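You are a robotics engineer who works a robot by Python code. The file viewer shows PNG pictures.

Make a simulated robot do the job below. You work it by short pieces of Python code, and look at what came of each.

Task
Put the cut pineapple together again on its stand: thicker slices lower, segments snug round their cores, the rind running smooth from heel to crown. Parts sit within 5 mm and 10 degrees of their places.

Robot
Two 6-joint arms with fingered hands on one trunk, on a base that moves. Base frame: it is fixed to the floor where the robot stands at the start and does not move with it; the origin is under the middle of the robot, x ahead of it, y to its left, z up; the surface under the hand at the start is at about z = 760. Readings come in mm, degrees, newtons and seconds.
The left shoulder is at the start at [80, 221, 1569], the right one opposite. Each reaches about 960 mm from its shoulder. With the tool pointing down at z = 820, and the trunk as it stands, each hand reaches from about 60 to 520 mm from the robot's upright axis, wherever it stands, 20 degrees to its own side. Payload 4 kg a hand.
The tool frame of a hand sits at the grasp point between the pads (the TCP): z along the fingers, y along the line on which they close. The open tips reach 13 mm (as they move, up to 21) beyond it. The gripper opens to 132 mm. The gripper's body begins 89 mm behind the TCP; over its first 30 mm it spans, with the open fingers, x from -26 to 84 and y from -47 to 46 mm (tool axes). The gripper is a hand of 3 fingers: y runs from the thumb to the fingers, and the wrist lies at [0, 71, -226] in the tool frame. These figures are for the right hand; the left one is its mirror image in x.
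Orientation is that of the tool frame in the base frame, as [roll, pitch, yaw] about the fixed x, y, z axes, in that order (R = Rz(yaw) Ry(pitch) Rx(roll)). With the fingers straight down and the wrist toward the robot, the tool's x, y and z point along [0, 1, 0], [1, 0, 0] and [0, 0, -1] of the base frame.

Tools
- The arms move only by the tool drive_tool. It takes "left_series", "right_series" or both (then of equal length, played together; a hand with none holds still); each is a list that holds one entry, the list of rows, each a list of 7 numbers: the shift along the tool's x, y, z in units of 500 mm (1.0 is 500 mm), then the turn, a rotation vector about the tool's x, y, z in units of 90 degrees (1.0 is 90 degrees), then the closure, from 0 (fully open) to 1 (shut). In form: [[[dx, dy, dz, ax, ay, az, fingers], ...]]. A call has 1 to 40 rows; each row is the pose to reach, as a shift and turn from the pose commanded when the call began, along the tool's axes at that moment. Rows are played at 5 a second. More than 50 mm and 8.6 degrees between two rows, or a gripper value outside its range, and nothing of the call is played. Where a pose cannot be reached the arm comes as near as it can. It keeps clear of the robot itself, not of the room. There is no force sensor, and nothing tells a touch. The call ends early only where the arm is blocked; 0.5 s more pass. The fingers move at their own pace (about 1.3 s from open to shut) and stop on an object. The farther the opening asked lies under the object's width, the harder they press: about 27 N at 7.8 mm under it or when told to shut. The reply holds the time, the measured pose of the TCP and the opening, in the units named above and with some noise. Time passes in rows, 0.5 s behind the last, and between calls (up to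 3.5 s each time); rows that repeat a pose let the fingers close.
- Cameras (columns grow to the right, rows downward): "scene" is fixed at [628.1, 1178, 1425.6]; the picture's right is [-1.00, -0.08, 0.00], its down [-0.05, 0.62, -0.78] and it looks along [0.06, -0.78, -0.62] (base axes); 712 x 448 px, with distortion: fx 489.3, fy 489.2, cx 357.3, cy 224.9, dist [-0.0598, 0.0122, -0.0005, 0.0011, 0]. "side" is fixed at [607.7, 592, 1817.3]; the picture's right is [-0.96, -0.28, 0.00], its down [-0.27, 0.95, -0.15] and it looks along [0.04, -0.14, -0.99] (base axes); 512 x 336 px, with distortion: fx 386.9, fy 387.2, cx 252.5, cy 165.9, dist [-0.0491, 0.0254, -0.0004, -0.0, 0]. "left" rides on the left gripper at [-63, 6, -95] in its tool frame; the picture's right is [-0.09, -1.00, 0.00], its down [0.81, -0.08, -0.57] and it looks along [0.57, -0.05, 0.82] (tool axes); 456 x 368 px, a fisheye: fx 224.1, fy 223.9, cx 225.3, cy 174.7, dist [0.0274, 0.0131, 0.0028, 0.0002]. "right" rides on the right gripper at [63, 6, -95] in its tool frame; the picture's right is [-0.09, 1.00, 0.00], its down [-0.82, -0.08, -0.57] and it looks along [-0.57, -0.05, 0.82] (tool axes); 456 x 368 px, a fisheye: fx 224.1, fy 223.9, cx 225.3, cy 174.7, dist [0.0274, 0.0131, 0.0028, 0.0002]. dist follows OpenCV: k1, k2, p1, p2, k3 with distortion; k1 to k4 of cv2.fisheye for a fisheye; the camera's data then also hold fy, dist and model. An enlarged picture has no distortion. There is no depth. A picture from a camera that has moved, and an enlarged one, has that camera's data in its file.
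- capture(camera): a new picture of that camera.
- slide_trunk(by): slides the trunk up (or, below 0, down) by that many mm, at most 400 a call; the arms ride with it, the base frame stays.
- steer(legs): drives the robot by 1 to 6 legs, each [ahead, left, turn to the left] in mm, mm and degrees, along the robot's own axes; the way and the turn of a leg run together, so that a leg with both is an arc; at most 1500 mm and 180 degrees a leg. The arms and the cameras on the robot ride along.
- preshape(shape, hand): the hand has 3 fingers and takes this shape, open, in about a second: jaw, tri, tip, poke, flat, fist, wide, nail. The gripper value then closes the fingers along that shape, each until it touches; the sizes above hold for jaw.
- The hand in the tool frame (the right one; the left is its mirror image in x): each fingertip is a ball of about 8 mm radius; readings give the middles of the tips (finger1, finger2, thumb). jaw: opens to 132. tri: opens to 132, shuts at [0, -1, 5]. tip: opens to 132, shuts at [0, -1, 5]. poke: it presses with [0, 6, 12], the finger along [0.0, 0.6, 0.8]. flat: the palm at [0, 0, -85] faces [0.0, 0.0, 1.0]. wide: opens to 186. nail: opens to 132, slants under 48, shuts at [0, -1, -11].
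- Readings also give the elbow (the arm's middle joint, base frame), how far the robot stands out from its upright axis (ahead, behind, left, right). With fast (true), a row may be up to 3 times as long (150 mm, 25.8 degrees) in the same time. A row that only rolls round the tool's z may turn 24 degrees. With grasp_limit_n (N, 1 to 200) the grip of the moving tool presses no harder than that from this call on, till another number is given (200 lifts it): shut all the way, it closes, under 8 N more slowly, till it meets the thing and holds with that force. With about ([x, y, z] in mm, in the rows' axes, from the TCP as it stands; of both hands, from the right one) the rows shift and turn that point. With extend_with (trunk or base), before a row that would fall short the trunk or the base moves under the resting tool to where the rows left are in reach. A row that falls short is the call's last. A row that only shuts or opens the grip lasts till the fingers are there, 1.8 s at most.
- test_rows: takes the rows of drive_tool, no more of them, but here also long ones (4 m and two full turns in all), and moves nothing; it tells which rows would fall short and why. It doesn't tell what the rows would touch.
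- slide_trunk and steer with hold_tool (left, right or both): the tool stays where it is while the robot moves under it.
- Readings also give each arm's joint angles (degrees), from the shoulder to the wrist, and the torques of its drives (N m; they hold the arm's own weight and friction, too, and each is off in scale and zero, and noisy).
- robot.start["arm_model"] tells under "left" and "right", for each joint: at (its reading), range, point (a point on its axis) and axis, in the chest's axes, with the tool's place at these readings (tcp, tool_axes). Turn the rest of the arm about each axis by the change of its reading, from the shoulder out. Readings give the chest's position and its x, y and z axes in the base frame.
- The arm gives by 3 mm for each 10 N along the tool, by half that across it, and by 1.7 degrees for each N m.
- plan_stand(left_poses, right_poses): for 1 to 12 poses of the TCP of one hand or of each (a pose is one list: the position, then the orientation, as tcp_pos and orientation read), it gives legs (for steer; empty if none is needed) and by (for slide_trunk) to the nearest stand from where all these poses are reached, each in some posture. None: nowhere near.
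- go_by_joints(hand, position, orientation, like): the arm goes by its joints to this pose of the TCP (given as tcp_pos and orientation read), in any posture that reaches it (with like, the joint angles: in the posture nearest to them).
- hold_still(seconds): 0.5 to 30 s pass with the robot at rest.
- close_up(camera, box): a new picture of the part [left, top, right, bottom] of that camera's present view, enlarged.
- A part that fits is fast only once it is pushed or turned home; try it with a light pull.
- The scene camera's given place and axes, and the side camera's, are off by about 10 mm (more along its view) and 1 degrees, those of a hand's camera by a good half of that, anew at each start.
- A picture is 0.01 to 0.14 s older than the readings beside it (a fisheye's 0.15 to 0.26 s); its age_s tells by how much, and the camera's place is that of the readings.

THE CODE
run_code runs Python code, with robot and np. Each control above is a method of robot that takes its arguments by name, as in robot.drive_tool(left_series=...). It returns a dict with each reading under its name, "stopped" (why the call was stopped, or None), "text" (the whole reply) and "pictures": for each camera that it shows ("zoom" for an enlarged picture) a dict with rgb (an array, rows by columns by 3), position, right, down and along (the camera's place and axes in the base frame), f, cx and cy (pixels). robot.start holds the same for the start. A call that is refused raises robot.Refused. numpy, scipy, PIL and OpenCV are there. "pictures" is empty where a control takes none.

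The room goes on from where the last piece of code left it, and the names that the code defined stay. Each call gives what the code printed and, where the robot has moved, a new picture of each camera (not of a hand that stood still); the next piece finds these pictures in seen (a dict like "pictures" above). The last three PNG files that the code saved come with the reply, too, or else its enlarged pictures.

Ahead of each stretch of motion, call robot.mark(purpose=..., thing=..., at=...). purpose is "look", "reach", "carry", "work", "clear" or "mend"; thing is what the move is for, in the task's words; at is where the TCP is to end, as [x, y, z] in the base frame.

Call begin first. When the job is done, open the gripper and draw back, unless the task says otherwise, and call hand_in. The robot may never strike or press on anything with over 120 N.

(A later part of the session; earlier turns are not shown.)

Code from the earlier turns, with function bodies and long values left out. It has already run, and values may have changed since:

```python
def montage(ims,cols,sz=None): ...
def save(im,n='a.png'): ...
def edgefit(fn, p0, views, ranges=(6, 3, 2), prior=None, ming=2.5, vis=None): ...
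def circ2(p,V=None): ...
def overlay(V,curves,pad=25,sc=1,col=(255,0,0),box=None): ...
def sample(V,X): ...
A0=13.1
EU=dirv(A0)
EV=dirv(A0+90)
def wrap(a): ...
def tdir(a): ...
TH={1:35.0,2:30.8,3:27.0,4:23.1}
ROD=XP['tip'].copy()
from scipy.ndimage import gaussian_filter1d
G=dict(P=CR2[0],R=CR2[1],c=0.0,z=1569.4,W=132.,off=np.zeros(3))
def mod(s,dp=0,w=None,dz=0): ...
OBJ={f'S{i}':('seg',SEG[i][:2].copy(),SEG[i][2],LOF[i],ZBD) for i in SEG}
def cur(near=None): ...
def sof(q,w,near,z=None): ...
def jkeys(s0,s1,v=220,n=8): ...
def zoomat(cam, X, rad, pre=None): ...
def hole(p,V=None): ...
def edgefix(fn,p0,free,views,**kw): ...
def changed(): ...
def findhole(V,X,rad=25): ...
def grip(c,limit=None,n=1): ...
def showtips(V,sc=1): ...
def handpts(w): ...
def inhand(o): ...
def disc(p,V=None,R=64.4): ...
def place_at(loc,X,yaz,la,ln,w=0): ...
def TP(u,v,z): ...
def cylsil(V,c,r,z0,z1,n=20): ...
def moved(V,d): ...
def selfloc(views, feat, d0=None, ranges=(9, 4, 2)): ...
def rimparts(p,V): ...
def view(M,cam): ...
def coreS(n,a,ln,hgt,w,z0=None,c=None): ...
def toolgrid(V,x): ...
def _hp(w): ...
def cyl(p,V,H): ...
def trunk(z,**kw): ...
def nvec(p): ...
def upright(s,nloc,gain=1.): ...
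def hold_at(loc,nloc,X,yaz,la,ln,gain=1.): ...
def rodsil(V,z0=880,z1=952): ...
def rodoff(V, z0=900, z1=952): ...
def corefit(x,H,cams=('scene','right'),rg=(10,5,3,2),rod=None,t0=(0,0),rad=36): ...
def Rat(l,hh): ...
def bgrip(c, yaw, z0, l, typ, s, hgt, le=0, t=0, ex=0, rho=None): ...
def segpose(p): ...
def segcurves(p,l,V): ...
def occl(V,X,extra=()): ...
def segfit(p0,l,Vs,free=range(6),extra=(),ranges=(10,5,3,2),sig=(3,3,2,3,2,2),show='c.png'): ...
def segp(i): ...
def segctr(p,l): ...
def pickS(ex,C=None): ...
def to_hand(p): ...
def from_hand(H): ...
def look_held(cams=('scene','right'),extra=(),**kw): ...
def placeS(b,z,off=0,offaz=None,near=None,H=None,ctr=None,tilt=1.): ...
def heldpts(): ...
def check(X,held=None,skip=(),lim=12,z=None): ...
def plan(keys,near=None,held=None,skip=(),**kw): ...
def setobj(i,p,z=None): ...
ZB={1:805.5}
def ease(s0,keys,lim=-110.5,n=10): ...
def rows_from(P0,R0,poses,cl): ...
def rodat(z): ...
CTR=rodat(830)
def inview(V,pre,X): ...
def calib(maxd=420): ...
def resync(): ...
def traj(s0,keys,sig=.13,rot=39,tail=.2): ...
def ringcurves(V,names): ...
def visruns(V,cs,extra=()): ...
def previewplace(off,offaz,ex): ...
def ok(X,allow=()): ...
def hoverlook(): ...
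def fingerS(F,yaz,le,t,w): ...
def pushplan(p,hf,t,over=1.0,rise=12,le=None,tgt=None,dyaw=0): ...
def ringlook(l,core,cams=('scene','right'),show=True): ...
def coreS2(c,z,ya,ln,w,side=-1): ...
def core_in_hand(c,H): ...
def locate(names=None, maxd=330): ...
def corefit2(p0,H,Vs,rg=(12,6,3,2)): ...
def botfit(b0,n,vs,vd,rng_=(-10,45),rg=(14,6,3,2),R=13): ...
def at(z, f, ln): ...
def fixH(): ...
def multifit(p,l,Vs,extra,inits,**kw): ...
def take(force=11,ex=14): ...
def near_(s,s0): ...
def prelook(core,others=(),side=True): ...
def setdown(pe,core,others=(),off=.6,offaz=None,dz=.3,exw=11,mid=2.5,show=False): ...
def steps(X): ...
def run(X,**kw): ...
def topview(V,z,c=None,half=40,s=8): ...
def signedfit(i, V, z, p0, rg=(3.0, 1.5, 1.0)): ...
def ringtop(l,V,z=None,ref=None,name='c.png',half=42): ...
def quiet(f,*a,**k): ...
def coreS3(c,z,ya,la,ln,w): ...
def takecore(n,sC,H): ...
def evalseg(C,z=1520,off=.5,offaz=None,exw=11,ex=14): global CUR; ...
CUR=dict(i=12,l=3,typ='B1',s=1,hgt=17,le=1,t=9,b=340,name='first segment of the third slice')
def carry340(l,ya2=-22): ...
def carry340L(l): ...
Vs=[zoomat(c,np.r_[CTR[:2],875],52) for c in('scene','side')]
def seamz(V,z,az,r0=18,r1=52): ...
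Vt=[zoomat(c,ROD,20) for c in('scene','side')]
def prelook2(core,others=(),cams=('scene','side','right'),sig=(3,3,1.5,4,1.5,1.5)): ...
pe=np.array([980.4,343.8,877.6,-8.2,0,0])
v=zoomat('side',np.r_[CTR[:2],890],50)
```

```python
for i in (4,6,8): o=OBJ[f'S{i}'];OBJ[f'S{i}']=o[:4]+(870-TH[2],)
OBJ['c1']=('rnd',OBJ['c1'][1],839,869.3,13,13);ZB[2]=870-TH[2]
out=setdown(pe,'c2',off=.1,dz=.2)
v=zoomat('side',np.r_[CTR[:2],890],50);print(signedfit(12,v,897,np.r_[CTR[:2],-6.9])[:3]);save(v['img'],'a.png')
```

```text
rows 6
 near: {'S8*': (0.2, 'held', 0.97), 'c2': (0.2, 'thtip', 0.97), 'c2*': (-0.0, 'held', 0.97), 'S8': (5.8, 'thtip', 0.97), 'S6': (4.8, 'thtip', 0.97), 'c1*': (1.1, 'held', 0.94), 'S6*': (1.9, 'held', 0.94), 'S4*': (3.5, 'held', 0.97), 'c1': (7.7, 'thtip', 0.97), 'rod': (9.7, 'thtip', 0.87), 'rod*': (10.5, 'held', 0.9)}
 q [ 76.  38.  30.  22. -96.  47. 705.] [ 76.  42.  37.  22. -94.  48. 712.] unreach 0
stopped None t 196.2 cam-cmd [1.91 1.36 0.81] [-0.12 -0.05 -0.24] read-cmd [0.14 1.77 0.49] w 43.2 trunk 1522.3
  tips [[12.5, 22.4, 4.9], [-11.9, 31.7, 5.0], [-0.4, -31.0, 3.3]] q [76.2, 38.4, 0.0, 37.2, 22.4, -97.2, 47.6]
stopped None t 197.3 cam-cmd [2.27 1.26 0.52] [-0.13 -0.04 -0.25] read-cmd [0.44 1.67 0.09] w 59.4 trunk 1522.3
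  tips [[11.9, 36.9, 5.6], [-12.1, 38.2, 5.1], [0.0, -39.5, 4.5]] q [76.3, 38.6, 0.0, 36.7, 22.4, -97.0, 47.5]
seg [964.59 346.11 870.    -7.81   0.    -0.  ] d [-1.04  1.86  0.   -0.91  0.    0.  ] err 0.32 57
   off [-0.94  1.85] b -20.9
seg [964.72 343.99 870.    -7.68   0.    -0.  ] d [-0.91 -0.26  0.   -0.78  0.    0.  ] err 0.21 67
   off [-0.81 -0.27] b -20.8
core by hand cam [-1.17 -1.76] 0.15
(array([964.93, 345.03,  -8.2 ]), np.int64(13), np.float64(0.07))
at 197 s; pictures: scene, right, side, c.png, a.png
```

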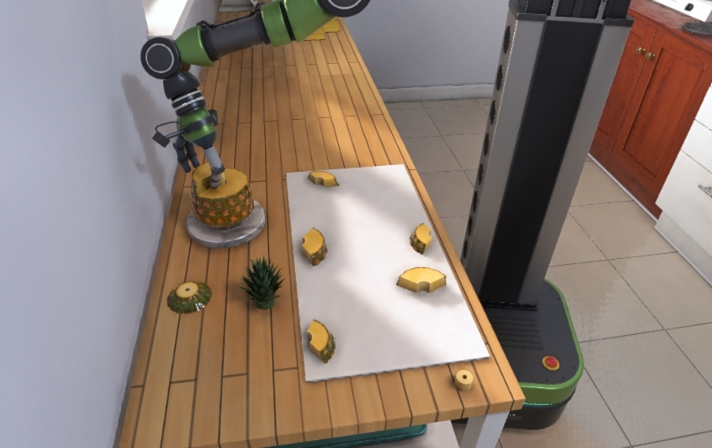

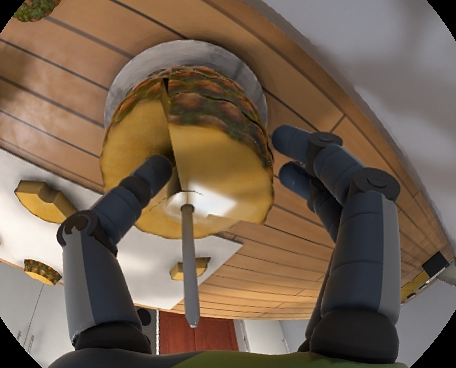

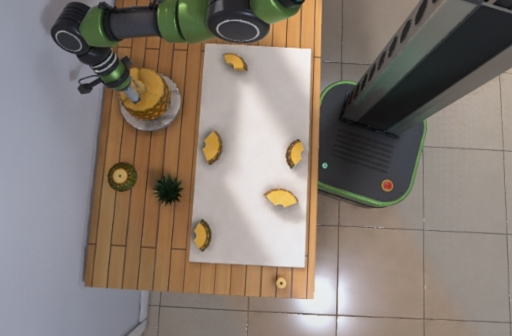

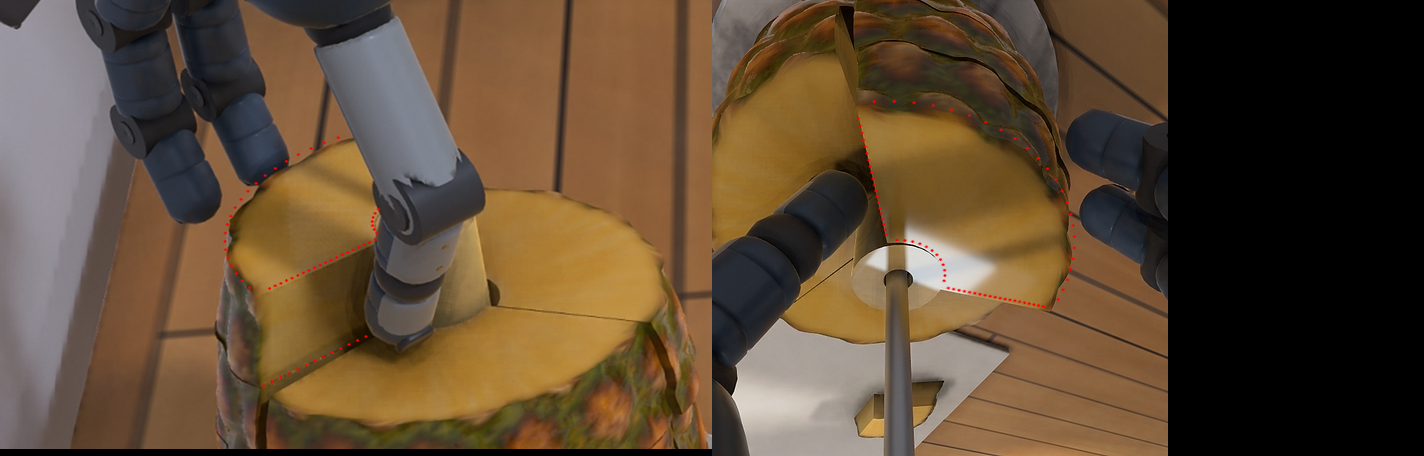

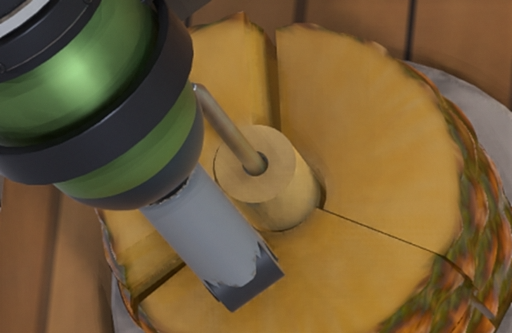

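```python
setobj(12,np.array([964.9,345.0,870,-7.9]))
for t_,h_,le_ in ((7,16,3),(7,16,8)):
    evalseg(dict(i=5,l=3,typ='B1',s=1,hgt=h_,le=le_,t=t_,b=100))
CUR=dict(i=5,l=3,typ='B1',s=1,hgt=16.5,le=5,t=7,b=100,name='second segment of the third slice')
s0=cur(-50);k1=mod(s0,dz=27,dp=3*tdir(38));k2=mod(s0,dz=36,dp=52*tdir(70));k2[3]+=22
sH=mod(pickS(26),dz=42);sH[3]=141.5+wrap(sH[3]-141.5)
k3=mod(sH,dz=25,dp=25*tdir(-10));k3[3]-=22
X=plan([(k1,70),(k2,130)]+ease(k2,[(k3,240),(sH,140)]),near=-50)
print(np.c_[X[:,:3]@EU,X[:,:3]@EV,X[:,2:7]].round(0))
```

```text
pick [ 756.3  416.3  786.2 -218.6    3.6   -6.7   49.5]
 near: {'table': (2.8, 'thtip', 0.0)}
 q [  48.   -4.   79.  -33.  -62. -101.  603.] [  48.   -4.   79.  -33.  -62. -101.  603.] unreach 0
place [946.4 372.4 890.8  68.5  -5.4  -5.4   0. ]
 near: {'S4': (3.3, 'thtip', 0.5), 'S6': (4.7, 'thtip', 0.0), 'c1': (8.2, 'thtip', 0.0), 'c2': (2.3, 'thtip', 0.0)}
 q [ 64.  24.  60. -30. -99. -58. 660.] [ 64.  24.  60. -30. -99. -58. 660.] unreach 0
pick [ 756.2  415.9  786.2 -218.6    0.5  -10.6   49.5]
 near: {'table': (2.8, 'thtip', 0.0)}
 q [ 49.  -6.  81. -32. -57. -99. 595.] [ 49.  -6.  81. -32. -57. -99. 595.] unreach 0
place [946.  372.5 890.8  68.5 -10.   -3.6   0. ]
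 near: {'S4': (3.3, 'thtip', 0.5), 'S6': (4.7, 'thtip', 0.0), 'c1': (8.1, 'thtip', 0.0), 'c2': (2.1, 'thtip', 0.0), 'rod': (12.0, 'thtip', 0.0)}
 q [ 63.  21.  64. -32. -98. -55. 648.] [ 63.  21.  64. -32. -98. -55. 648.] unreach 0
 extra lean 15.5 end 0.0
rows 31
 near: {'S6': (3.7, 'thtip', 0.0), 'S8': (9.2, 'thtip', 0.0), 'S12': (1.6, 'f2tip', 0.01), 'c1': (8.5, 'thtip', 0.0), 'c2': (3.2, 'thtip', 0.0), 'wall': (-1.4, 'wrist', 0.19)}
 q [  48.   -7.   30.  -33. -111. -104.  567.] [ 76.  45.  89.  22. -66.  49. 713.] unreach 0
[[1049.  111.  894.  -50.   -5.    8.   60.]
 [1050.  112.  902.  -50.   -5.    8.   60.]
 [1052.  115.  914.  -49.   -5.    8.   60.]
 [1056.  125.  921.  -44.   -5.    8.   60.]
 [1061.  141.  925.  -37.   -5.    8.   60.]
 [1063.  155.  927.  -29.   -5.    7.   60.]
 [1057.  162.  925.  -21.   -7.    7.   60.]
 [1047.  166.  921.  -14.   -9.    5.   61.]
 [1037.  170.  918.   -7.  -12.    4.   62.]
 [1027.  173.  914.    0.  -15.    3.   63.]
 [1016.  177.  910.    8.  -17.    1.   64.]
 [1005.  180.  907.   15.  -18.   -0.   64.]
 [ 994.  184.  903.   23.  -17.   -1.   65.]
 [ 983.  187.  899.   31.  -16.   -2.   66.]
 [ 972.  191.  895.   38.  -14.   -3.   67.]
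 [ 962.  194.  891.   45.  -11.   -3.   68.]
 [ 951.  198.  888.   53.   -8.   -3.   68.]
 [ 941.  201.  884.   60.   -6.   -3.   69.]
 [ 930.  205.  880.   67.   -3.   -4.   70.]
 [ 920.  208.  876.   75.   -1.   -4.   71.]
 [ 909.  212.  872.   82.   -0.   -5.   71.]
 [ 898.  216.  869.   90.    1.   -5.   72.]
 [ 887.  219.  865.   98.    1.   -6.   73.]
 [ 876.  223.  861.  105.    2.   -7.   74.]
 [ 865.  226.  857.  113.    2.   -8.   75.]
 [ 854.  229.  851.  121.    2.   -8.   75.]
 [ 845.  231.  843.  129.    2.   -8.   75.]
 [ 837.  233.  835.  136.    2.   -8.   75.]
 [ 832.  234.  830.  140.    2.   -8.   75.]
 [ 831.  234.  829.  141.    2.   -8.   75.]
 [ 831.  234.  829.  141.    2.   -8.   75.]]
at 197 s; pictures: none, as the robot has not moved
```

```python
k1=mod(s0,dz=27,dp=1*tdir(-50));k1[4]-=2;k2=mod(s0,dz=36,dp=52*tdir(80));k2[3]+=22;k2[4]-=7
X=plan([(k1,70),(k2,130)]+ease(k2,[(k3,240),(sH,140)]),near=-50)
robot.mark(purpose='reach',thing=CUR['name'],at=pickS(0)[:3].tolist())
if ok(X): r=run(X);p1=hoverlook()
```

```text
extra lean 12.0 end 0.0
rows 31
 near: {'S6': (3.7, 'thtip', 0.0), 'S8': (9.2, 'thtip', 0.0), 'S12': (1.6, 'f2tip', 0.01), 'c1': (8.5, 'thtip', 0.0), 'c2': (3.1, 'thtip', 0.04)}
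 q [  48.   -7.   37.  -33. -111. -104.  567.] [ 76.  38.  89.  22. -66.  49. 704.] unreach 0
stopped None t 204.6 cam-cmd [ 0.49 -0.86 -1.01] [-0.24  0.16 -0.04] read-cmd [1.04 2.01 0.9 ] w 72.3 trunk 1520.8
  tips [[12.6, 45.0, 4.3], [-11.7, 44.9, 4.3], [0.1, -45.8, 4.0]] q [48.9, -6.4, 0.0, 88.7, -30.4, -66.1, -105.2]
seg [ 788.02  426.67  765.7  -173.85    0.      0.  ] d [-0.33  0.46  0.    0.11  0.    0.  ] err 0.27 101
seg [ 788.68  425.96  765.7  -174.13    0.      0.  ] d [ 0.34 -0.26  0.   -0.17  0.    0.  ] err 0.24 76
at 205 s; pictures: scene, right, side, c.png
```

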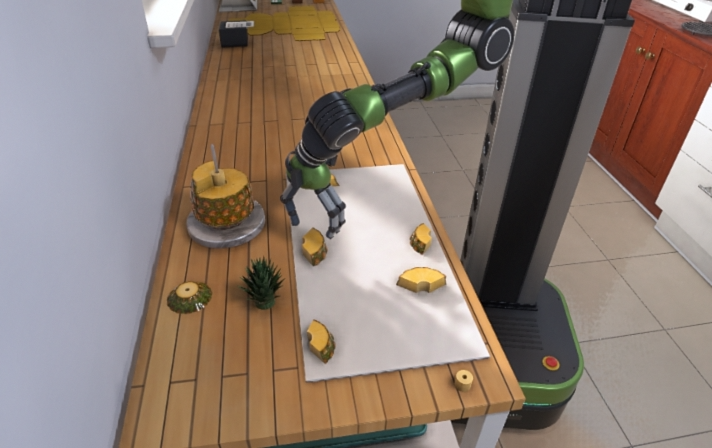

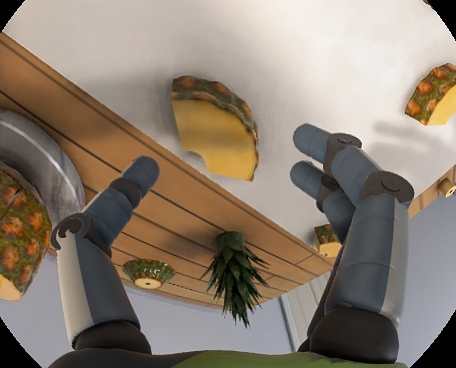

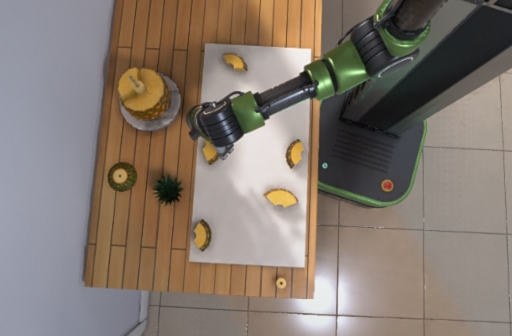

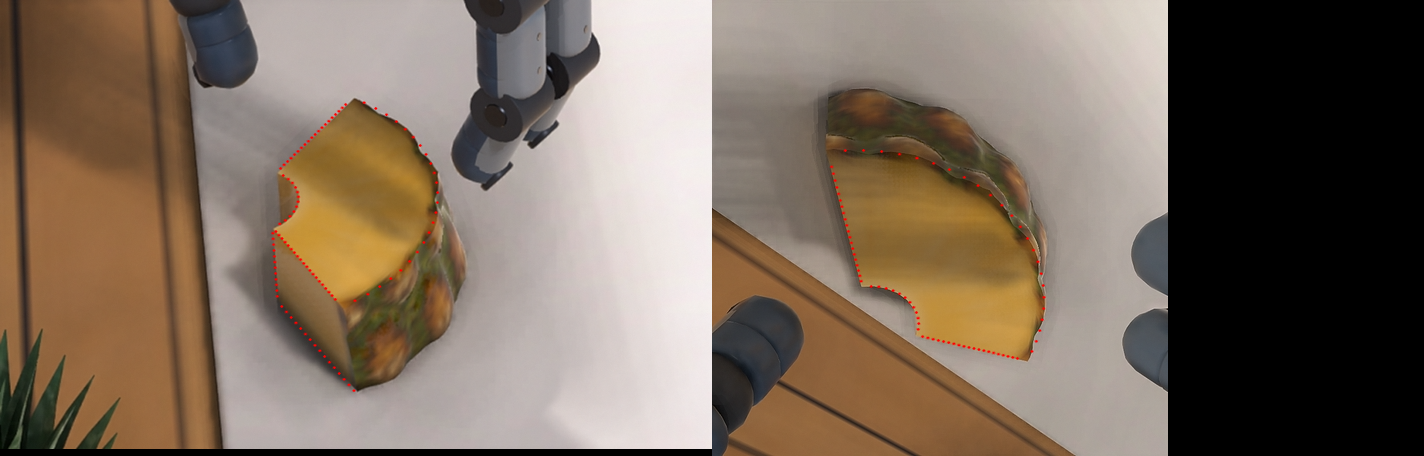

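```python
v=zoomat('side',np.r_[CTR[:2],890],55);q=signedfit(12,v,897,np.r_[CTR[:2],-7.5]);print(q[:3],q[0][:2]-CTR[:2]);setobj(12,np.r_[q[0][:2],870,q[0][2]])
o=edgefix(circ2,np.r_[OBJ['c2'][1],895.8,12.9,4.1],[0,1],[v],ranges=(5,3,2));print(o);OBJ['c2']=('rnd',o[0][:2],869,895.8,13,13)
print(take(11,14))
```

```text
(array([964.9 , 344.63,  -8.2 ]), np.int64(19), np.float64(0.1)) [-0.63  0.37]
(array([965.65, 343.52, 895.8 ,  12.9 ,   4.1 ]), np.float64(0.25), 70)
rows 5
 near: {'S5': (2.7, 'f2tip', 0.96), 'table': (3.3, 'thtip', 0.96)}
 q [  48.   -7.   80.  -33.  -66. -104.  565.] [  48.   -5.   89.  -31.  -60. -100.  600.] unreach 0
stopped None t 205.9 cam-cmd [-0.33 -2.85 -0.85] [-0.21  0.1  -0.12] read-cmd [0.34 0.41 0.2 ] w 64.0 trunk 1520.8
  tips [[12.2, 39.9, 5.2], [-12.7, 39.7, 4.9], [-0.3, -40.7, 5.2]] q [48.9, -4.4, 0.0, 79.4, -32.3, -59.8, -100.9]
stopped None t 207.6 cam-cmd [-0.42 -2.72 -0.63] [-0.2   0.08 -0.1 ] read-cmd [0.24 0.51 0.5 ] w 46.4 trunk 1520.9
  tips [[11.8, 23.8, 4.3], [-11.7, 33.8, 5.1], [-0.8, -34.5, 4.2]] q [48.9, -4.5, 0.0, 79.4, -32.3, -59.8, -100.9]
expected width 49.35793374290809
seg [ 789.81  426.04  765.7  -174.2     0.      0.  ] d [ 1.47 -0.17  0.   -0.24  0.    0.  ] err 0.2 69
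True
at 208 s; pictures: scene, right, side, c.png
```

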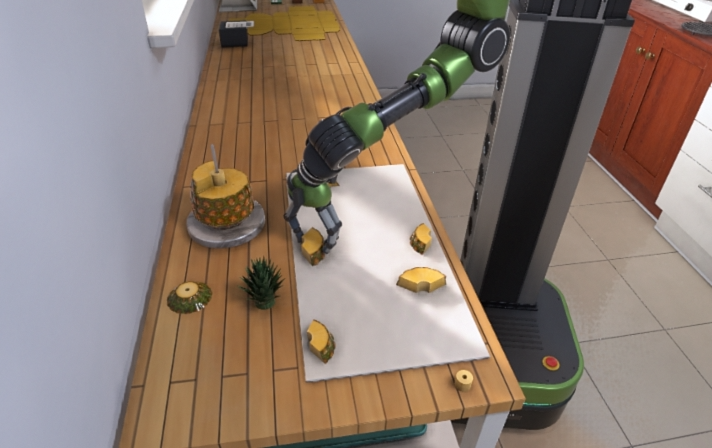

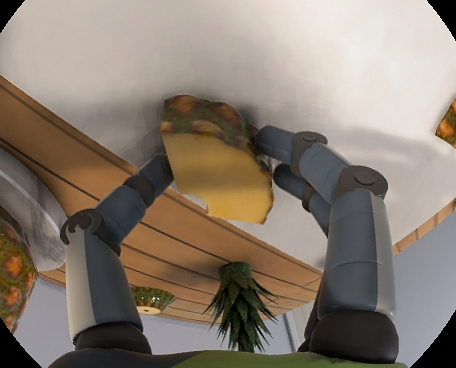

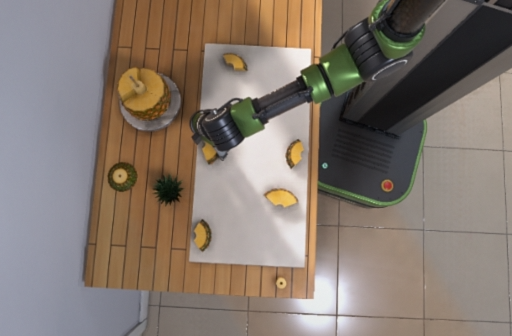

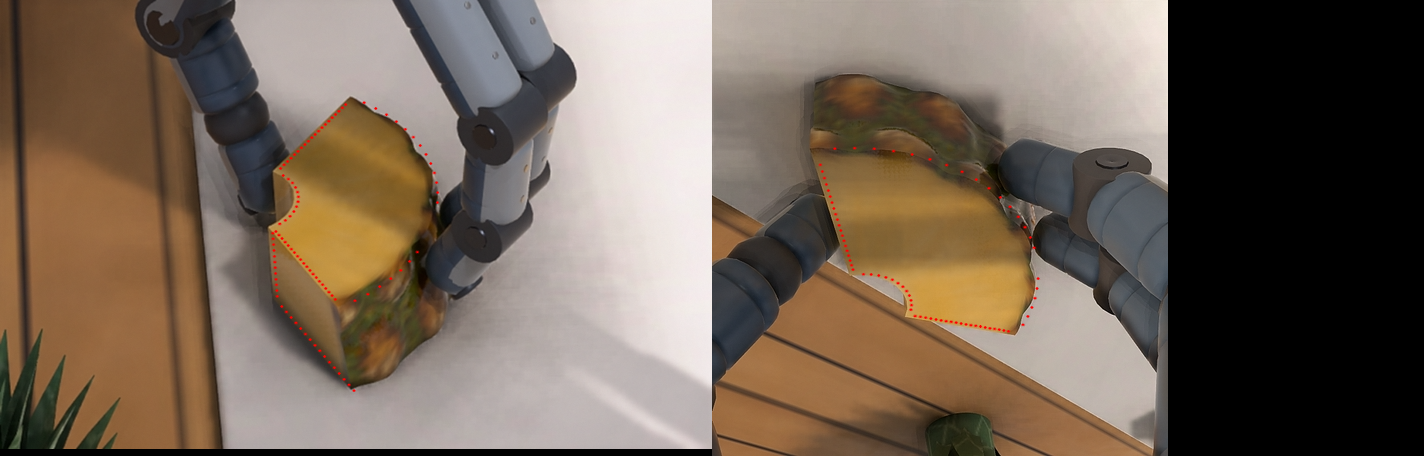

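```python
s0=cur(141);z=ZB[3]
k1=mod(s0,dz=40);a=placeS(125,z+14,85,138,near=90);b_=placeS(106,z+10,36,118,near=70);sE=placeS(100,z+7,13,near=70)
X=plan([(k1,110)]+ease(k1,[(a,200),(b_,130),(sE,60)]),near=141,held=heldpts(),skip=('S5',))
robot.mark(purpose='carry',thing=CUR['name'],at=placeS(100,ZB[3],0)[:3].tolist())
if ok(X): r=run(X);pa,pb=prelook2('c2',('S12',))
```

```text
rows 16
 near: {'table': (4.5, 'thtip', 0.0), 'table*': (0.1, 'held', 0.0), 'S6*': (7.0, 'held', 0.99), 'S6': (11.4, 'thtip', 0.99), 'c2': (8.8, 'thtip', 0.94), 'c2*': (11.9, 'held', 0.99)}
 q [  48.   -6.   63.  -34. -101. -103.  567.] [ 63.  23.  88. -30. -60. -56. 651.] unreach 0
stopped None t 211.7 cam-cmd [-0.15 -0.54 -0.16] [-0.34  0.26  0.06] read-cmd [ 1.27 -0.15  0.4 ] w 42.6 trunk 1523.0
  tips [[11.7, 22.4, 5.1], [-12.5, 30.8, 5.0], [0.4, -30.1, 3.5]] q [63.0, 23.5, 0.0, 62.5, -30.3, -100.6, -56.9]
hand true-cmd [0.05 0.74 0.  ] (np.float64(0.24736802740577465), 43)
expected [960.47 356.96 877.   113.1   -0.     0.  ]
scene seg [963.26 357.83 877.   113.79  -0.     0.  ] d [2.79 0.87 0.   0.69 0.   0.  ] err 0.25 37
side seg [960.27 355.87 877.   113.16  -0.     0.  ] d [-0.2  -1.1   0.    0.06  0.    0.  ] err 0.17 13
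right seg [960.47 357.11 877.   111.38  -0.     0.  ] d [-0.    0.14  0.   -1.72  0.    0.  ] err 0.31 71
[960.33 356.81 876.87 111.02  -0.2    0.41] ['0.27', '120']
[960.22 357.52 876.02 110.87   1.62   1.88] ['0.38', '122']
[960.98 357.09 875.49 111.76   1.95   1.55] ['0.36', '112']
at 212 s; pictures: scene, right, side
```

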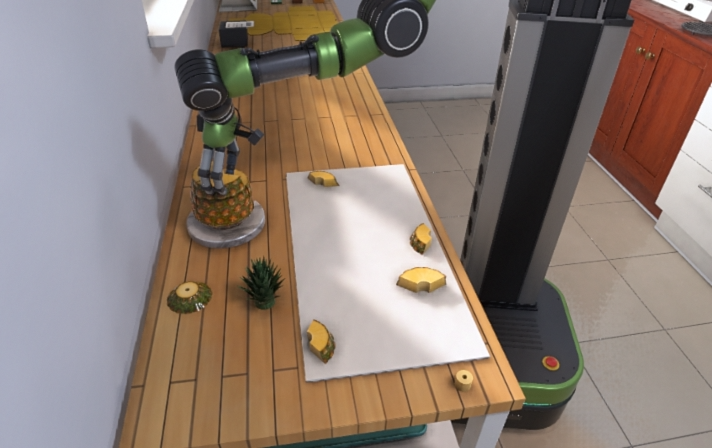

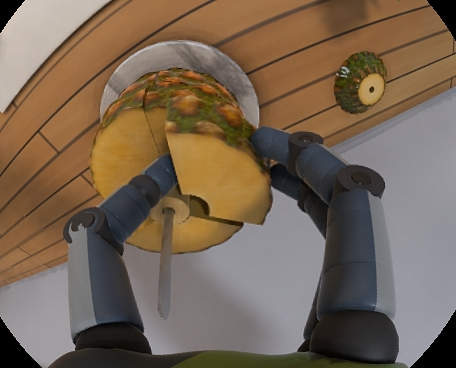

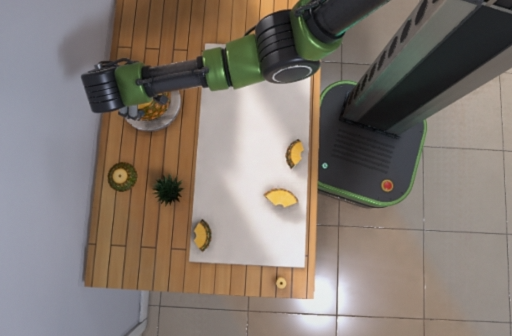

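View /workdir/runs/start0/c.png

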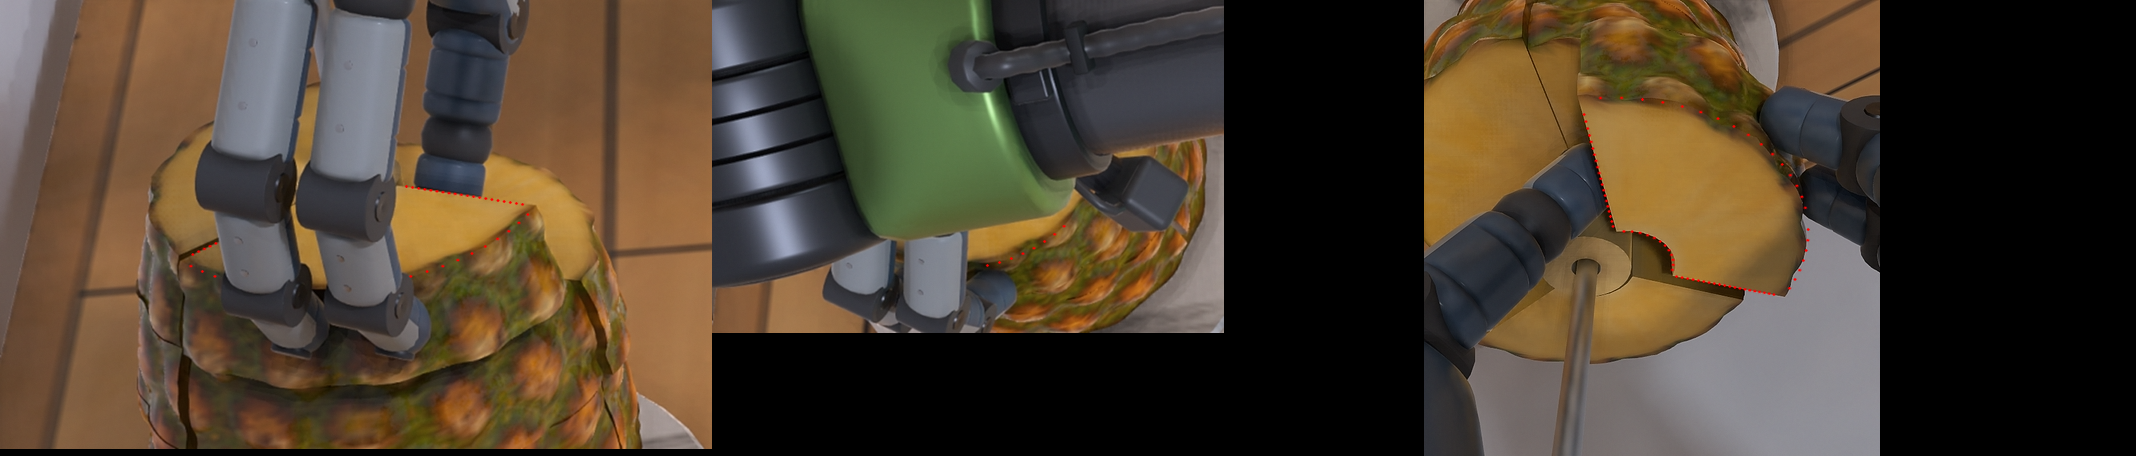

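```python
pe=np.array([960.25,356.3,876.9,110.4,0,0]);CUR['b']=99.5
out=setdown(pe,'c2',('S12',),off=.1,dz=.2)
```

```text
rows 5
 near: {'S6': (5.6, 'thtip', 0.96), 'S6*': (0.2, 'held', 0.96), 'S12*': (0.4, 'held', 0.92), 'c2': (2.0, 'thtip', 0.96), 'c2*': (1.1, 'held', 0.96), 'S8*': (0.4, 'held', 0.96), 'S4': (4.7, 'thtip', 0.96), 'c1*': (1.0, 'held', 0.96), 'S4*': (1.6, 'held', 0.96), 'c1': (8.5, 'thtip', 0.96), 'rod*': (10.8, 'held', 0.92)}
 q [  63.   23.   62.  -31. -100.  -59.  653.] [ 64.  23.  63. -30. -98. -56. 654.] unreach 0
stopped None t 213.0 cam-cmd [-0.78 -0.11  0.37] [ 0.05  0.13 -0.17] read-cmd [-0.09  0.45  0.3 ] w 42.6 trunk 1523.0
  tips [[11.7, 22.4, 5.1], [-12.5, 30.8, 5.0], [0.4, -30.1, 3.5]] q [64.5, 22.9, 0.0, 62.4, -30.8, -97.9, -59.5]
stopped None t 214.2 cam-cmd [-0.53 -0.13  0.6 ] [ 0.05  0.1  -0.18] read-cmd [0.11 0.45 0.5 ] w 59.5 trunk 1523.0
  tips [[11.9, 36.4, 4.7], [-11.2, 37.5, 4.9], [-0.2, -39.7, 3.5]] q [64.5, 22.9, 0.0, 62.4, -30.8, -98.0, -59.5]
seg [966.81 345.59 870.   112.11   0.    -0.  ] d [ 1.32  1.24  0.   -0.49  0.    0.  ] err 0.27 40
   off [1.28 1.33] b 99.0
seg [964.64 344.32 870.   113.41   0.    -0.  ] d [-0.85 -0.03  0.    0.81  0.    0.  ] err 0.23 79
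   off [-0.88  0.06] b 100.3
core by hand cam [ 0.04 -1.36] 0.13
at 214 s; pictures: scene, right, side, c.png
```

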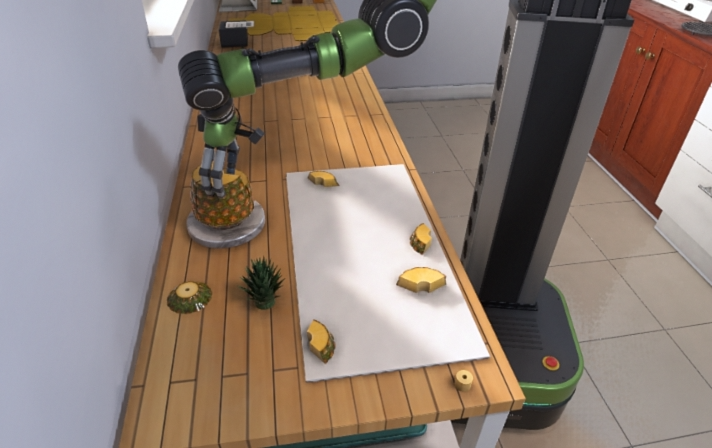

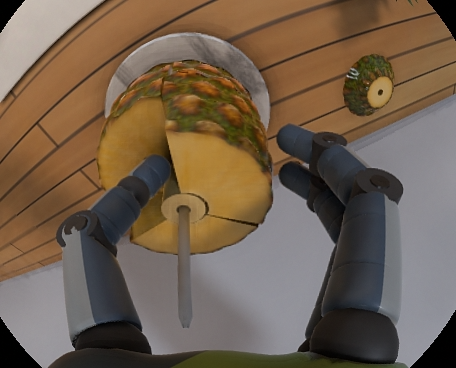

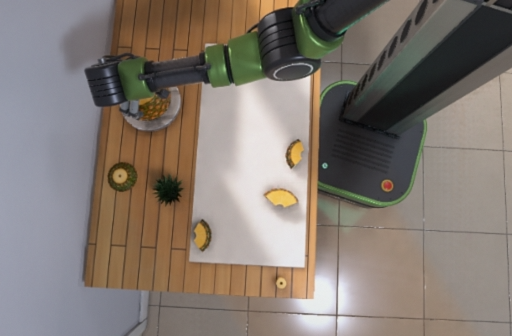

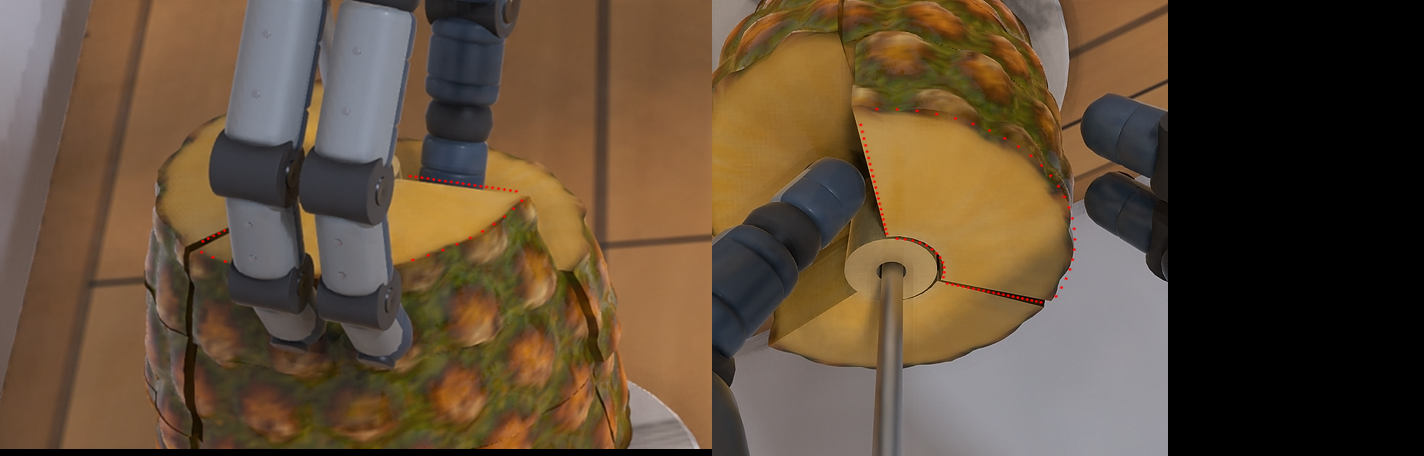

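```python
setobj(5,np.array([964.9,345.0,870,113.2]))
for t_,h_,le_,off in ((-7,17,6,23),(0,16,6,23),(3,16.5,6,23),(0,16,0,22),(0,16,6,21)):
    print('---',t_,h_,le_,off);evalseg(dict(i=9,l=3,typ='B1',s=-1,hgt=h_,le=le_,t=t_,b=219.5),off=off,offaz=251,exw=7)
```

```text
--- -7 17 6 23
pick [534.  499.9 787.1 -65.8  -2.6  -8.8  51.6]
 near: {'table': (2.3, 'f2tip', 0.0)}
 q [ 28. -18.  88.  51. -56.  86. 569.] [ 28. -18.  88.  51. -56.  86. 569.] unreach 0
place [ 937.6  297.1  891.7 -109.    -8.    -4.7    0. ]
 near: {'S5': (2.7, 'thtip', 0.5), 'c2': (4.2, 'thtip', 0.5)}
 q [ 88.  11.  77.  47. -80.  88. 610.] [ 88.  11.  77.  47. -80.  88. 610.] unreach 0
--- 0 16 6 23
pick [533.4 500.7 786.2 -65.8  -5.5  -2.5  50.8]
 near: {'table': (6.3, 'f2tip', 0.0)}
 q [ 22. -17.  89.  41. -54.  97. 565.] [ 22. -17.  89.  41. -54.  97. 565.] unreach 0
place [ 937.7  298.1  890.8 -109.    -5.7    2.     0. ]
 near: {'S4': (7.9, 'thtip', 0.0), 'S5': (-1.7, 'thtip', 0.5), 'c2': (2.9, 'thtip', 0.5), 'S6': (11.8, 'thtip', 0.5)}
 q [ 85.  11.  78.  39. -79.  92. 606.] [ 85.  11.  78.  39. -79.  92. 606.] unreach 0
--- 3 16.5 6 23
pick [533.1 501.1 786.7 -65.8  -6.7   0.3  50.1]
 near: {'table': (6.0, 'thtip', 0.0)}
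 q [ 20. -16.  89.  36. -54. 102. 565.] [ 20. -16.  89.  36. -54. 102. 565.] unreach 0
place [ 937.7  298.7  891.3 -109.    -4.7    4.8    0. ]
 near: {'S4': (6.5, 'thtip', 0.5), 'S5': (-3.1, 'thlink', 0.5), 'c2': (2.7, 'thtip', 0.5), 'S6': (10.8, 'thtip', 0.5), 'c1': (11.4, 'thtip', 0.5)}
 q [ 83.  11.  78.  36. -78.  94. 604.] [ 83.  11.  78.  36. -78.  94. 604.] unreach 0
--- 0 16 0 22
pick [533.8 501.  786.2 -65.8  -0.    0.   50.8]
 near: {'table': (7.6, 'f1tip', 0.0)}
 q [ 25. -14.  87.  41. -61.  99. 574.] [ 25. -14.  87.  41. -61.  99. 574.] unreach 0
place [ 938.2  299.   890.8 -109.    -0.     0.     0. ]
 near: {'S4': (7.9, 'thtip', 0.5), 'S5': (-2.6, 'thtip', 0.5), 'c2': (1.7, 'thtip', 0.5), 'rod': (8.7, 'thlink', 0.5), 'S6': (11.3, 'thtip', 0.5)}
 q [ 85.  15.  73.  40. -83.  95. 623.] [ 85.  15.  73.  40. -83.  95. 623.] unreach 0
--- 0 16 6 21
pick [533.4 500.7 786.2 -65.8  -5.5  -2.5  50.8]
 near: {'table': (6.3, 'f2tip', 0.0)}
 q [ 22. -17.  89.  41. -54.  97. 565.] [ 22. -17.  89.  41. -54.  97. 565.] unreach 0
place [ 937.9  300.1  890.8 -109.    -5.7    2.     0. ]
 near: {'S4': (7.9, 'thtip', 0.0), 'S5': (-3.4, 'thtip', 0.5), 'c2': (2.5, 'thtip', 0.5), 'S6': (10.7, 'thtip', 0.5)}
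 q [ 85.  11.  78.  39. -79.  92. 606.] [ 85.  11.  78.  39. -79.  92. 606.] unreach 0
at 214 s; pictures: none, as the robot has not moved
```

```python
C3=dict(i=9,l=3,typ='B1',s=-1,hgt=18,le=5,t=-4,b=219.5,name='third segment of the third slice')
evalseg(C3,off=24.5,offaz=254,exw=7)
CUR=C3
s0=cur(68);k1=mod(s0,dz=26,dp=2*tdir(158));k2=mod(s0,dz=36,dp=45*tdir(155));k2[3]-=10
sH=mod(pickS(26),dz=42);sH[3]=-65.8+wrap(sH[3]+65.8)
k3=mod(sH,dz=22,dp=40*tdir(-35));k3[3]+=16
X=plan([(k1,70),(k2,130)]+ease(k2,[(k3,240),(sH,140)]),near=68)
robot.mark(purpose='reach',thing=CUR['name'],at=pickS(0)[:3].tolist())
if ok(X): r=run(X);p1=hoverlook()
```

```text
pick [533.7 500.5 788.1 -65.8  -2.9  -5.7  50.9]
 near: {'table': (5.7, 'f2tip', 0.0)}
 q [ 26. -17.  89.  46. -56.  91. 567.] [ 26. -17.  89.  46. -56.  91. 567.] unreach 0
place [ 938.8  296.1  892.7 -109.    -6.    -2.2    0. ]
 near: {'S5': (2.7, 'thtip', 0.5), 'c2': (2.9, 'thtip', 0.5), 'rod': (11.5, 'thlink', 0.5)}
 q [ 87.  11.  77.  44. -80.  90. 610.] [ 87.  11.  77.  44. -80.  90. 610.] unreach 0
 extra lean 17.0 end 0.0
rows 25
 near: {'S4': (3.9, 'thtip', 0.0), 'S5': (1.4, 'f2tip', 0.0), 'S6': (8.7, 'thtip', 0.0), 'c1': (9.4, 'thtip', 0.0), 'c2': (4.2, 'thtip', 0.0)}
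 q [  26.  -19.   62.  -31. -111.  -60.  525.] [ 64.  23.  99.  44. -61.  97. 654.] unreach 0
stopped None t 220.0 cam-cmd [ 1.3   1.11 -1.09] [-0.11 -0.11  0.03] read-cmd [0.03 1.44 0.06] w 74.5 trunk 1521.6
  tips [[12.6, 44.9, 4.9], [-11.9, 45.5, 5.5], [0.2, -47.2, 3.2]] q [27.0, -19.1, 0.0, 97.8, 43.9, -61.7, 96.2]
seg [535.87 534.65 765.7  -83.98   0.     0.  ] d [-0.19 -0.48  0.    0.25  0.    0.  ] err 0.53 124
seg [537.85 535.07 765.7  -84.19   0.     0.  ] d [ 1.79 -0.06  0.    0.04  0.    0.  ] err 0.2 70
at 220 s; pictures: scene, right, side, c.png
```

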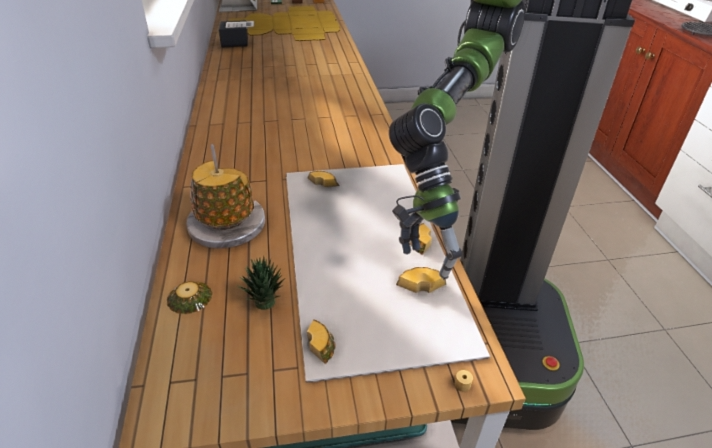

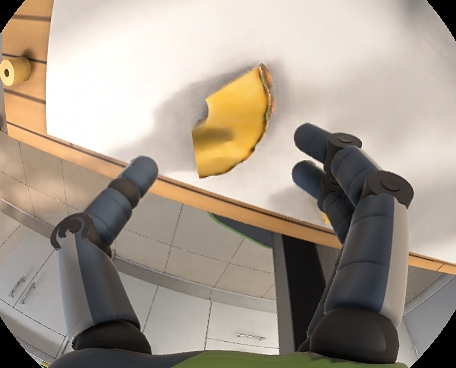

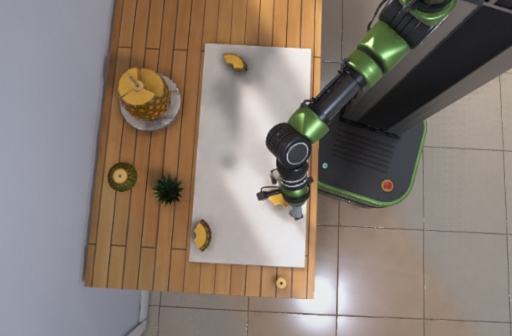

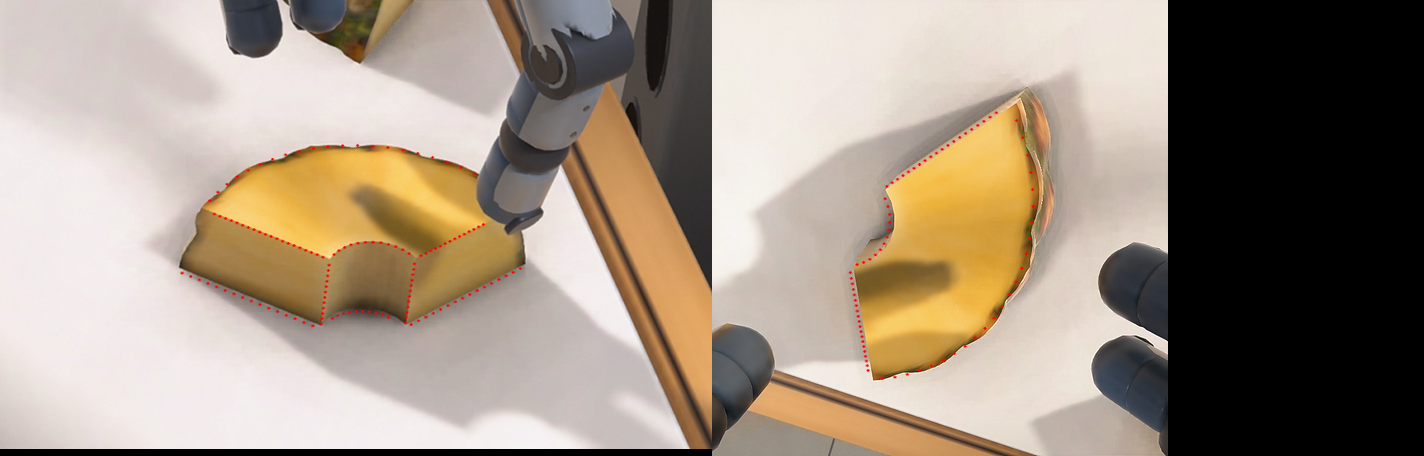

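```python
v=zoomat('side',np.r_[CTR[:2],890],58)
for i in (12,5):
    q=signedfit(i,v,897,np.r_[OBJ[f'S{i}'][1],OBJ[f'S{i}'][2]]);print(i,q[0][:2]-CTR[:2],(q[0][2]-A0)%360,q[1:3]);setobj(i,np.r_[q[0][:2],870,q[0][2]])
o=edgefix(circ2,np.r_[OBJ['c2'][1],895.8,12.9,4.1],[0,1],[v],ranges=(5,3,2));print(o);OBJ['c2']=('rnd',o[0][:2],869,895.8,13,13)
save(topview(v,897,half=60,s=6),'a.png')
setobj(9,(segp(9)+p1)/2)
print(take(12,14))
```

```text
12 [-0.84  0.63] 338.87289969434414 (np.int64(33), np.float64(0.09))
5 [-0.17  0.69] 100.11163267028537 (np.int64(50), np.float64(0.05))
(array([965.57, 343.68, 895.8 ,  12.9 ,   4.1 ]), np.float64(0.23), 74)
rows 5
 near: {'S9': (2.7, 'f1tip', 0.96), 'table': (5.7, 'f2tip', 0.96)}
 q [ 26. -19.  88.  44. -61.  91. 531.] [ 26. -17.  97.  47. -56.  97. 569.] unreach 0
stopped None t 221.4 cam-cmd [ 2.05  0.88 -0.05] [-0.06 -0.16 -0.06] read-cmd [1.52 0.87 0.46] w 64.6 trunk 1521.6
  tips [[11.8, 40.8, 4.3], [-11.4, 40.8, 5.3], [-0.4, -41.0, 3.7]] q [27.4, -16.7, 0.0, 88.5, 46.8, -57.2, 90.2]
stopped None t 223.0 cam-cmd [1.84 0.85 0.06] [-0.07 -0.15 -0.04] read-cmd [1.32 0.77 0.56] w 46.1 trunk 1521.6
  tips [[12.4, 33.3, 5.1], [-11.7, 24.8, 5.0], [-0.5, -34.5, 4.3]] q [27.4, -16.7, 0.0, 88.5, 46.8, -57.2, 90.2]
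expected width 50.85131045944103
seg [535.7  536.36 765.7  -83.46   0.     0.  ] d [-1.25  1.26  0.    0.76  0.    0.  ] err 0.25 69
True
at 223 s; pictures: scene, right, side, a.png, c.png
```

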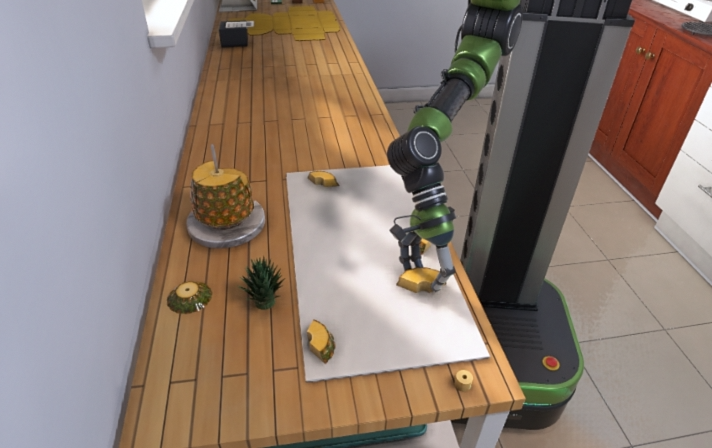

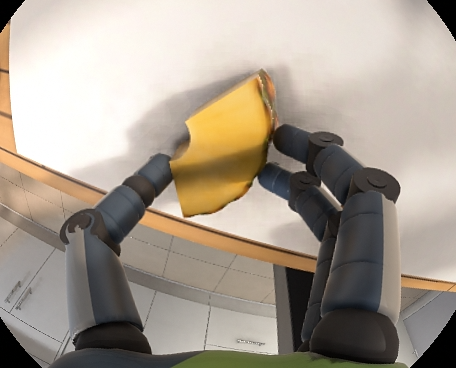

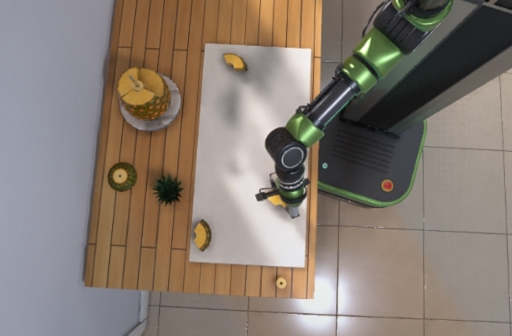

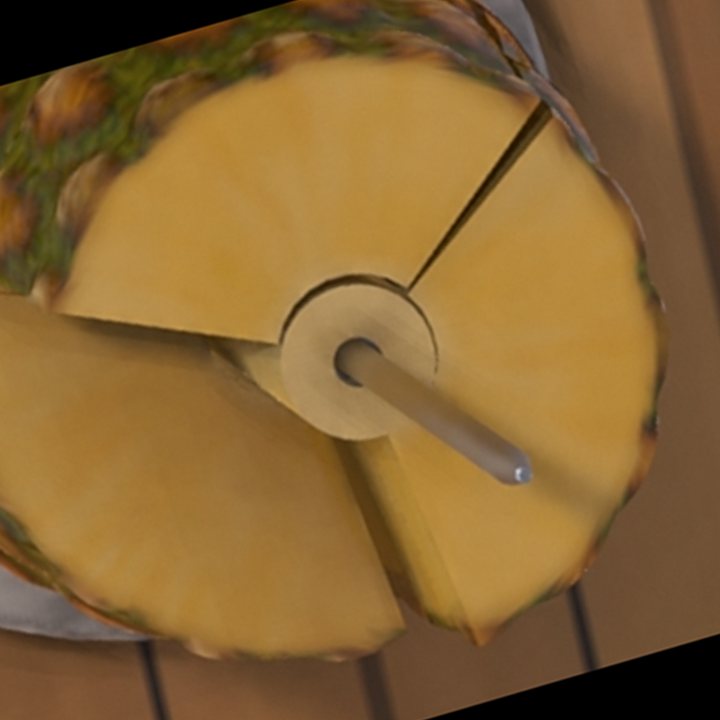

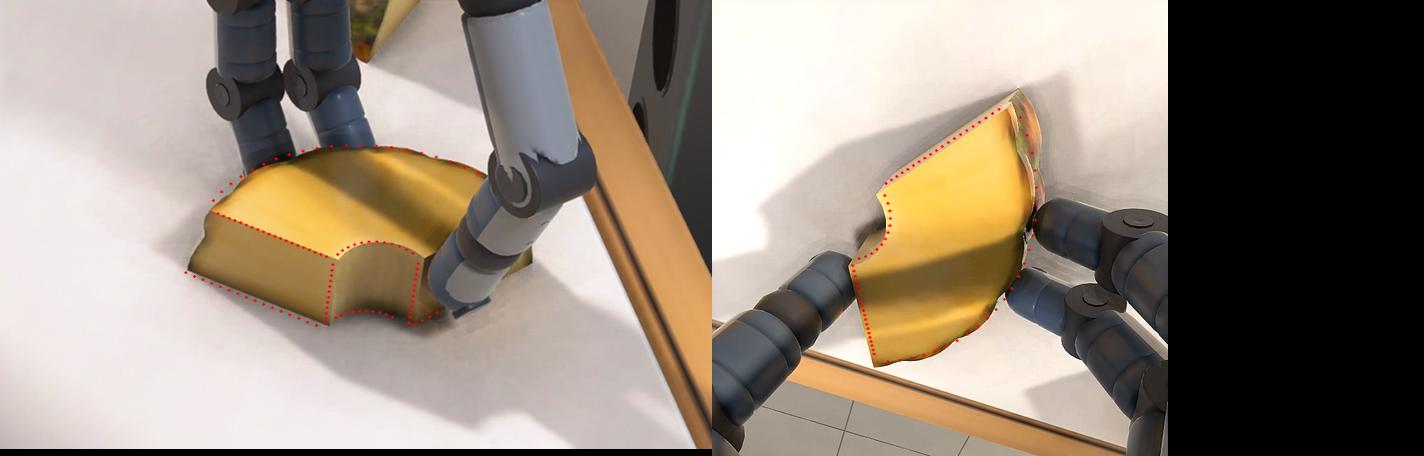

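```python
s0=cur(-66);z=ZB[3]
k1=mod(s0,dz=45);a=placeS(226,z+16,115,205,near=-100);b_=placeS(220.5,z+10,55,232,near=-110);sE=placeS(219.5,z+7,33,250,near=-110)
X=plan([(k1,110)]+ease(k1,[(a,230),(b_,140),(sE,65)]),near=-66,held=heldpts(),skip=('S9',))
robot.mark(purpose='carry',thing=CUR['name'],at=placeS(219.5,ZB[3],24.5,254)[:3].tolist())
if ok(X): r=run(X);pa,pb=prelook2('c2',('S12','S5'))
```

```text
rows 19
 near: {'table': (6.5, 'f2tip', 0.0), 'table*': (0.1, 'held', 0.0), 'S4*': (7.0, 'held', 0.99)}
 q [ 26. -22.  78.  44. -93.  82. 502.] [ 94.  11. 104.  47. -56.  96. 604.] unreach 0
stopped None t 227.9 cam-cmd [ 2.74  0.29 -0.73] [-0.27  0.21 -0.03] read-cmd [2.46 1.61 0.96] w 43.3 trunk 1521.8
  tips [[12.2, 30.5, 5.3], [-12.4, 22.8, 5.0], [0.6, -31.2, 3.2]] q [88.6, 11.6, 0.0, 77.8, 43.7, -82.0, 90.4]
hand true-cmd [ 2.72 -0.7   0.  ] (np.float64(0.5145006063061599), 52)
expected [ 964.28  310.8   877.   -127.4    -0.      0.  ]
scene seg [ 963.3   311.09  877.   -125.93   -0.      0.  ] d [-0.98  0.29  0.    1.47  0.    0.  ] err 0.55 66
side seg [ 962.11  313.45  877.   -122.83   -0.      0.  ] d [-2.17  2.65  0.    4.57  0.    0.  ] err 0.49 35
right seg [ 964.47  310.25  877.   -124.8    -0.      0.  ] d [ 0.19 -0.56  0.    2.6   0.    0.  ] err 0.6 67
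[ 963.61  309.74  876.67 -125.63   -1.49   -0.65] ['0.41', '143']
[ 963.65  309.71  876.64 -125.61   -1.58   -0.65] ['0.44', '146']
[ 962.69  312.38  878.49 -125.21   -1.46   -1.1 ] ['0.42', '136']
at 228 s; pictures: scene, right, side
```

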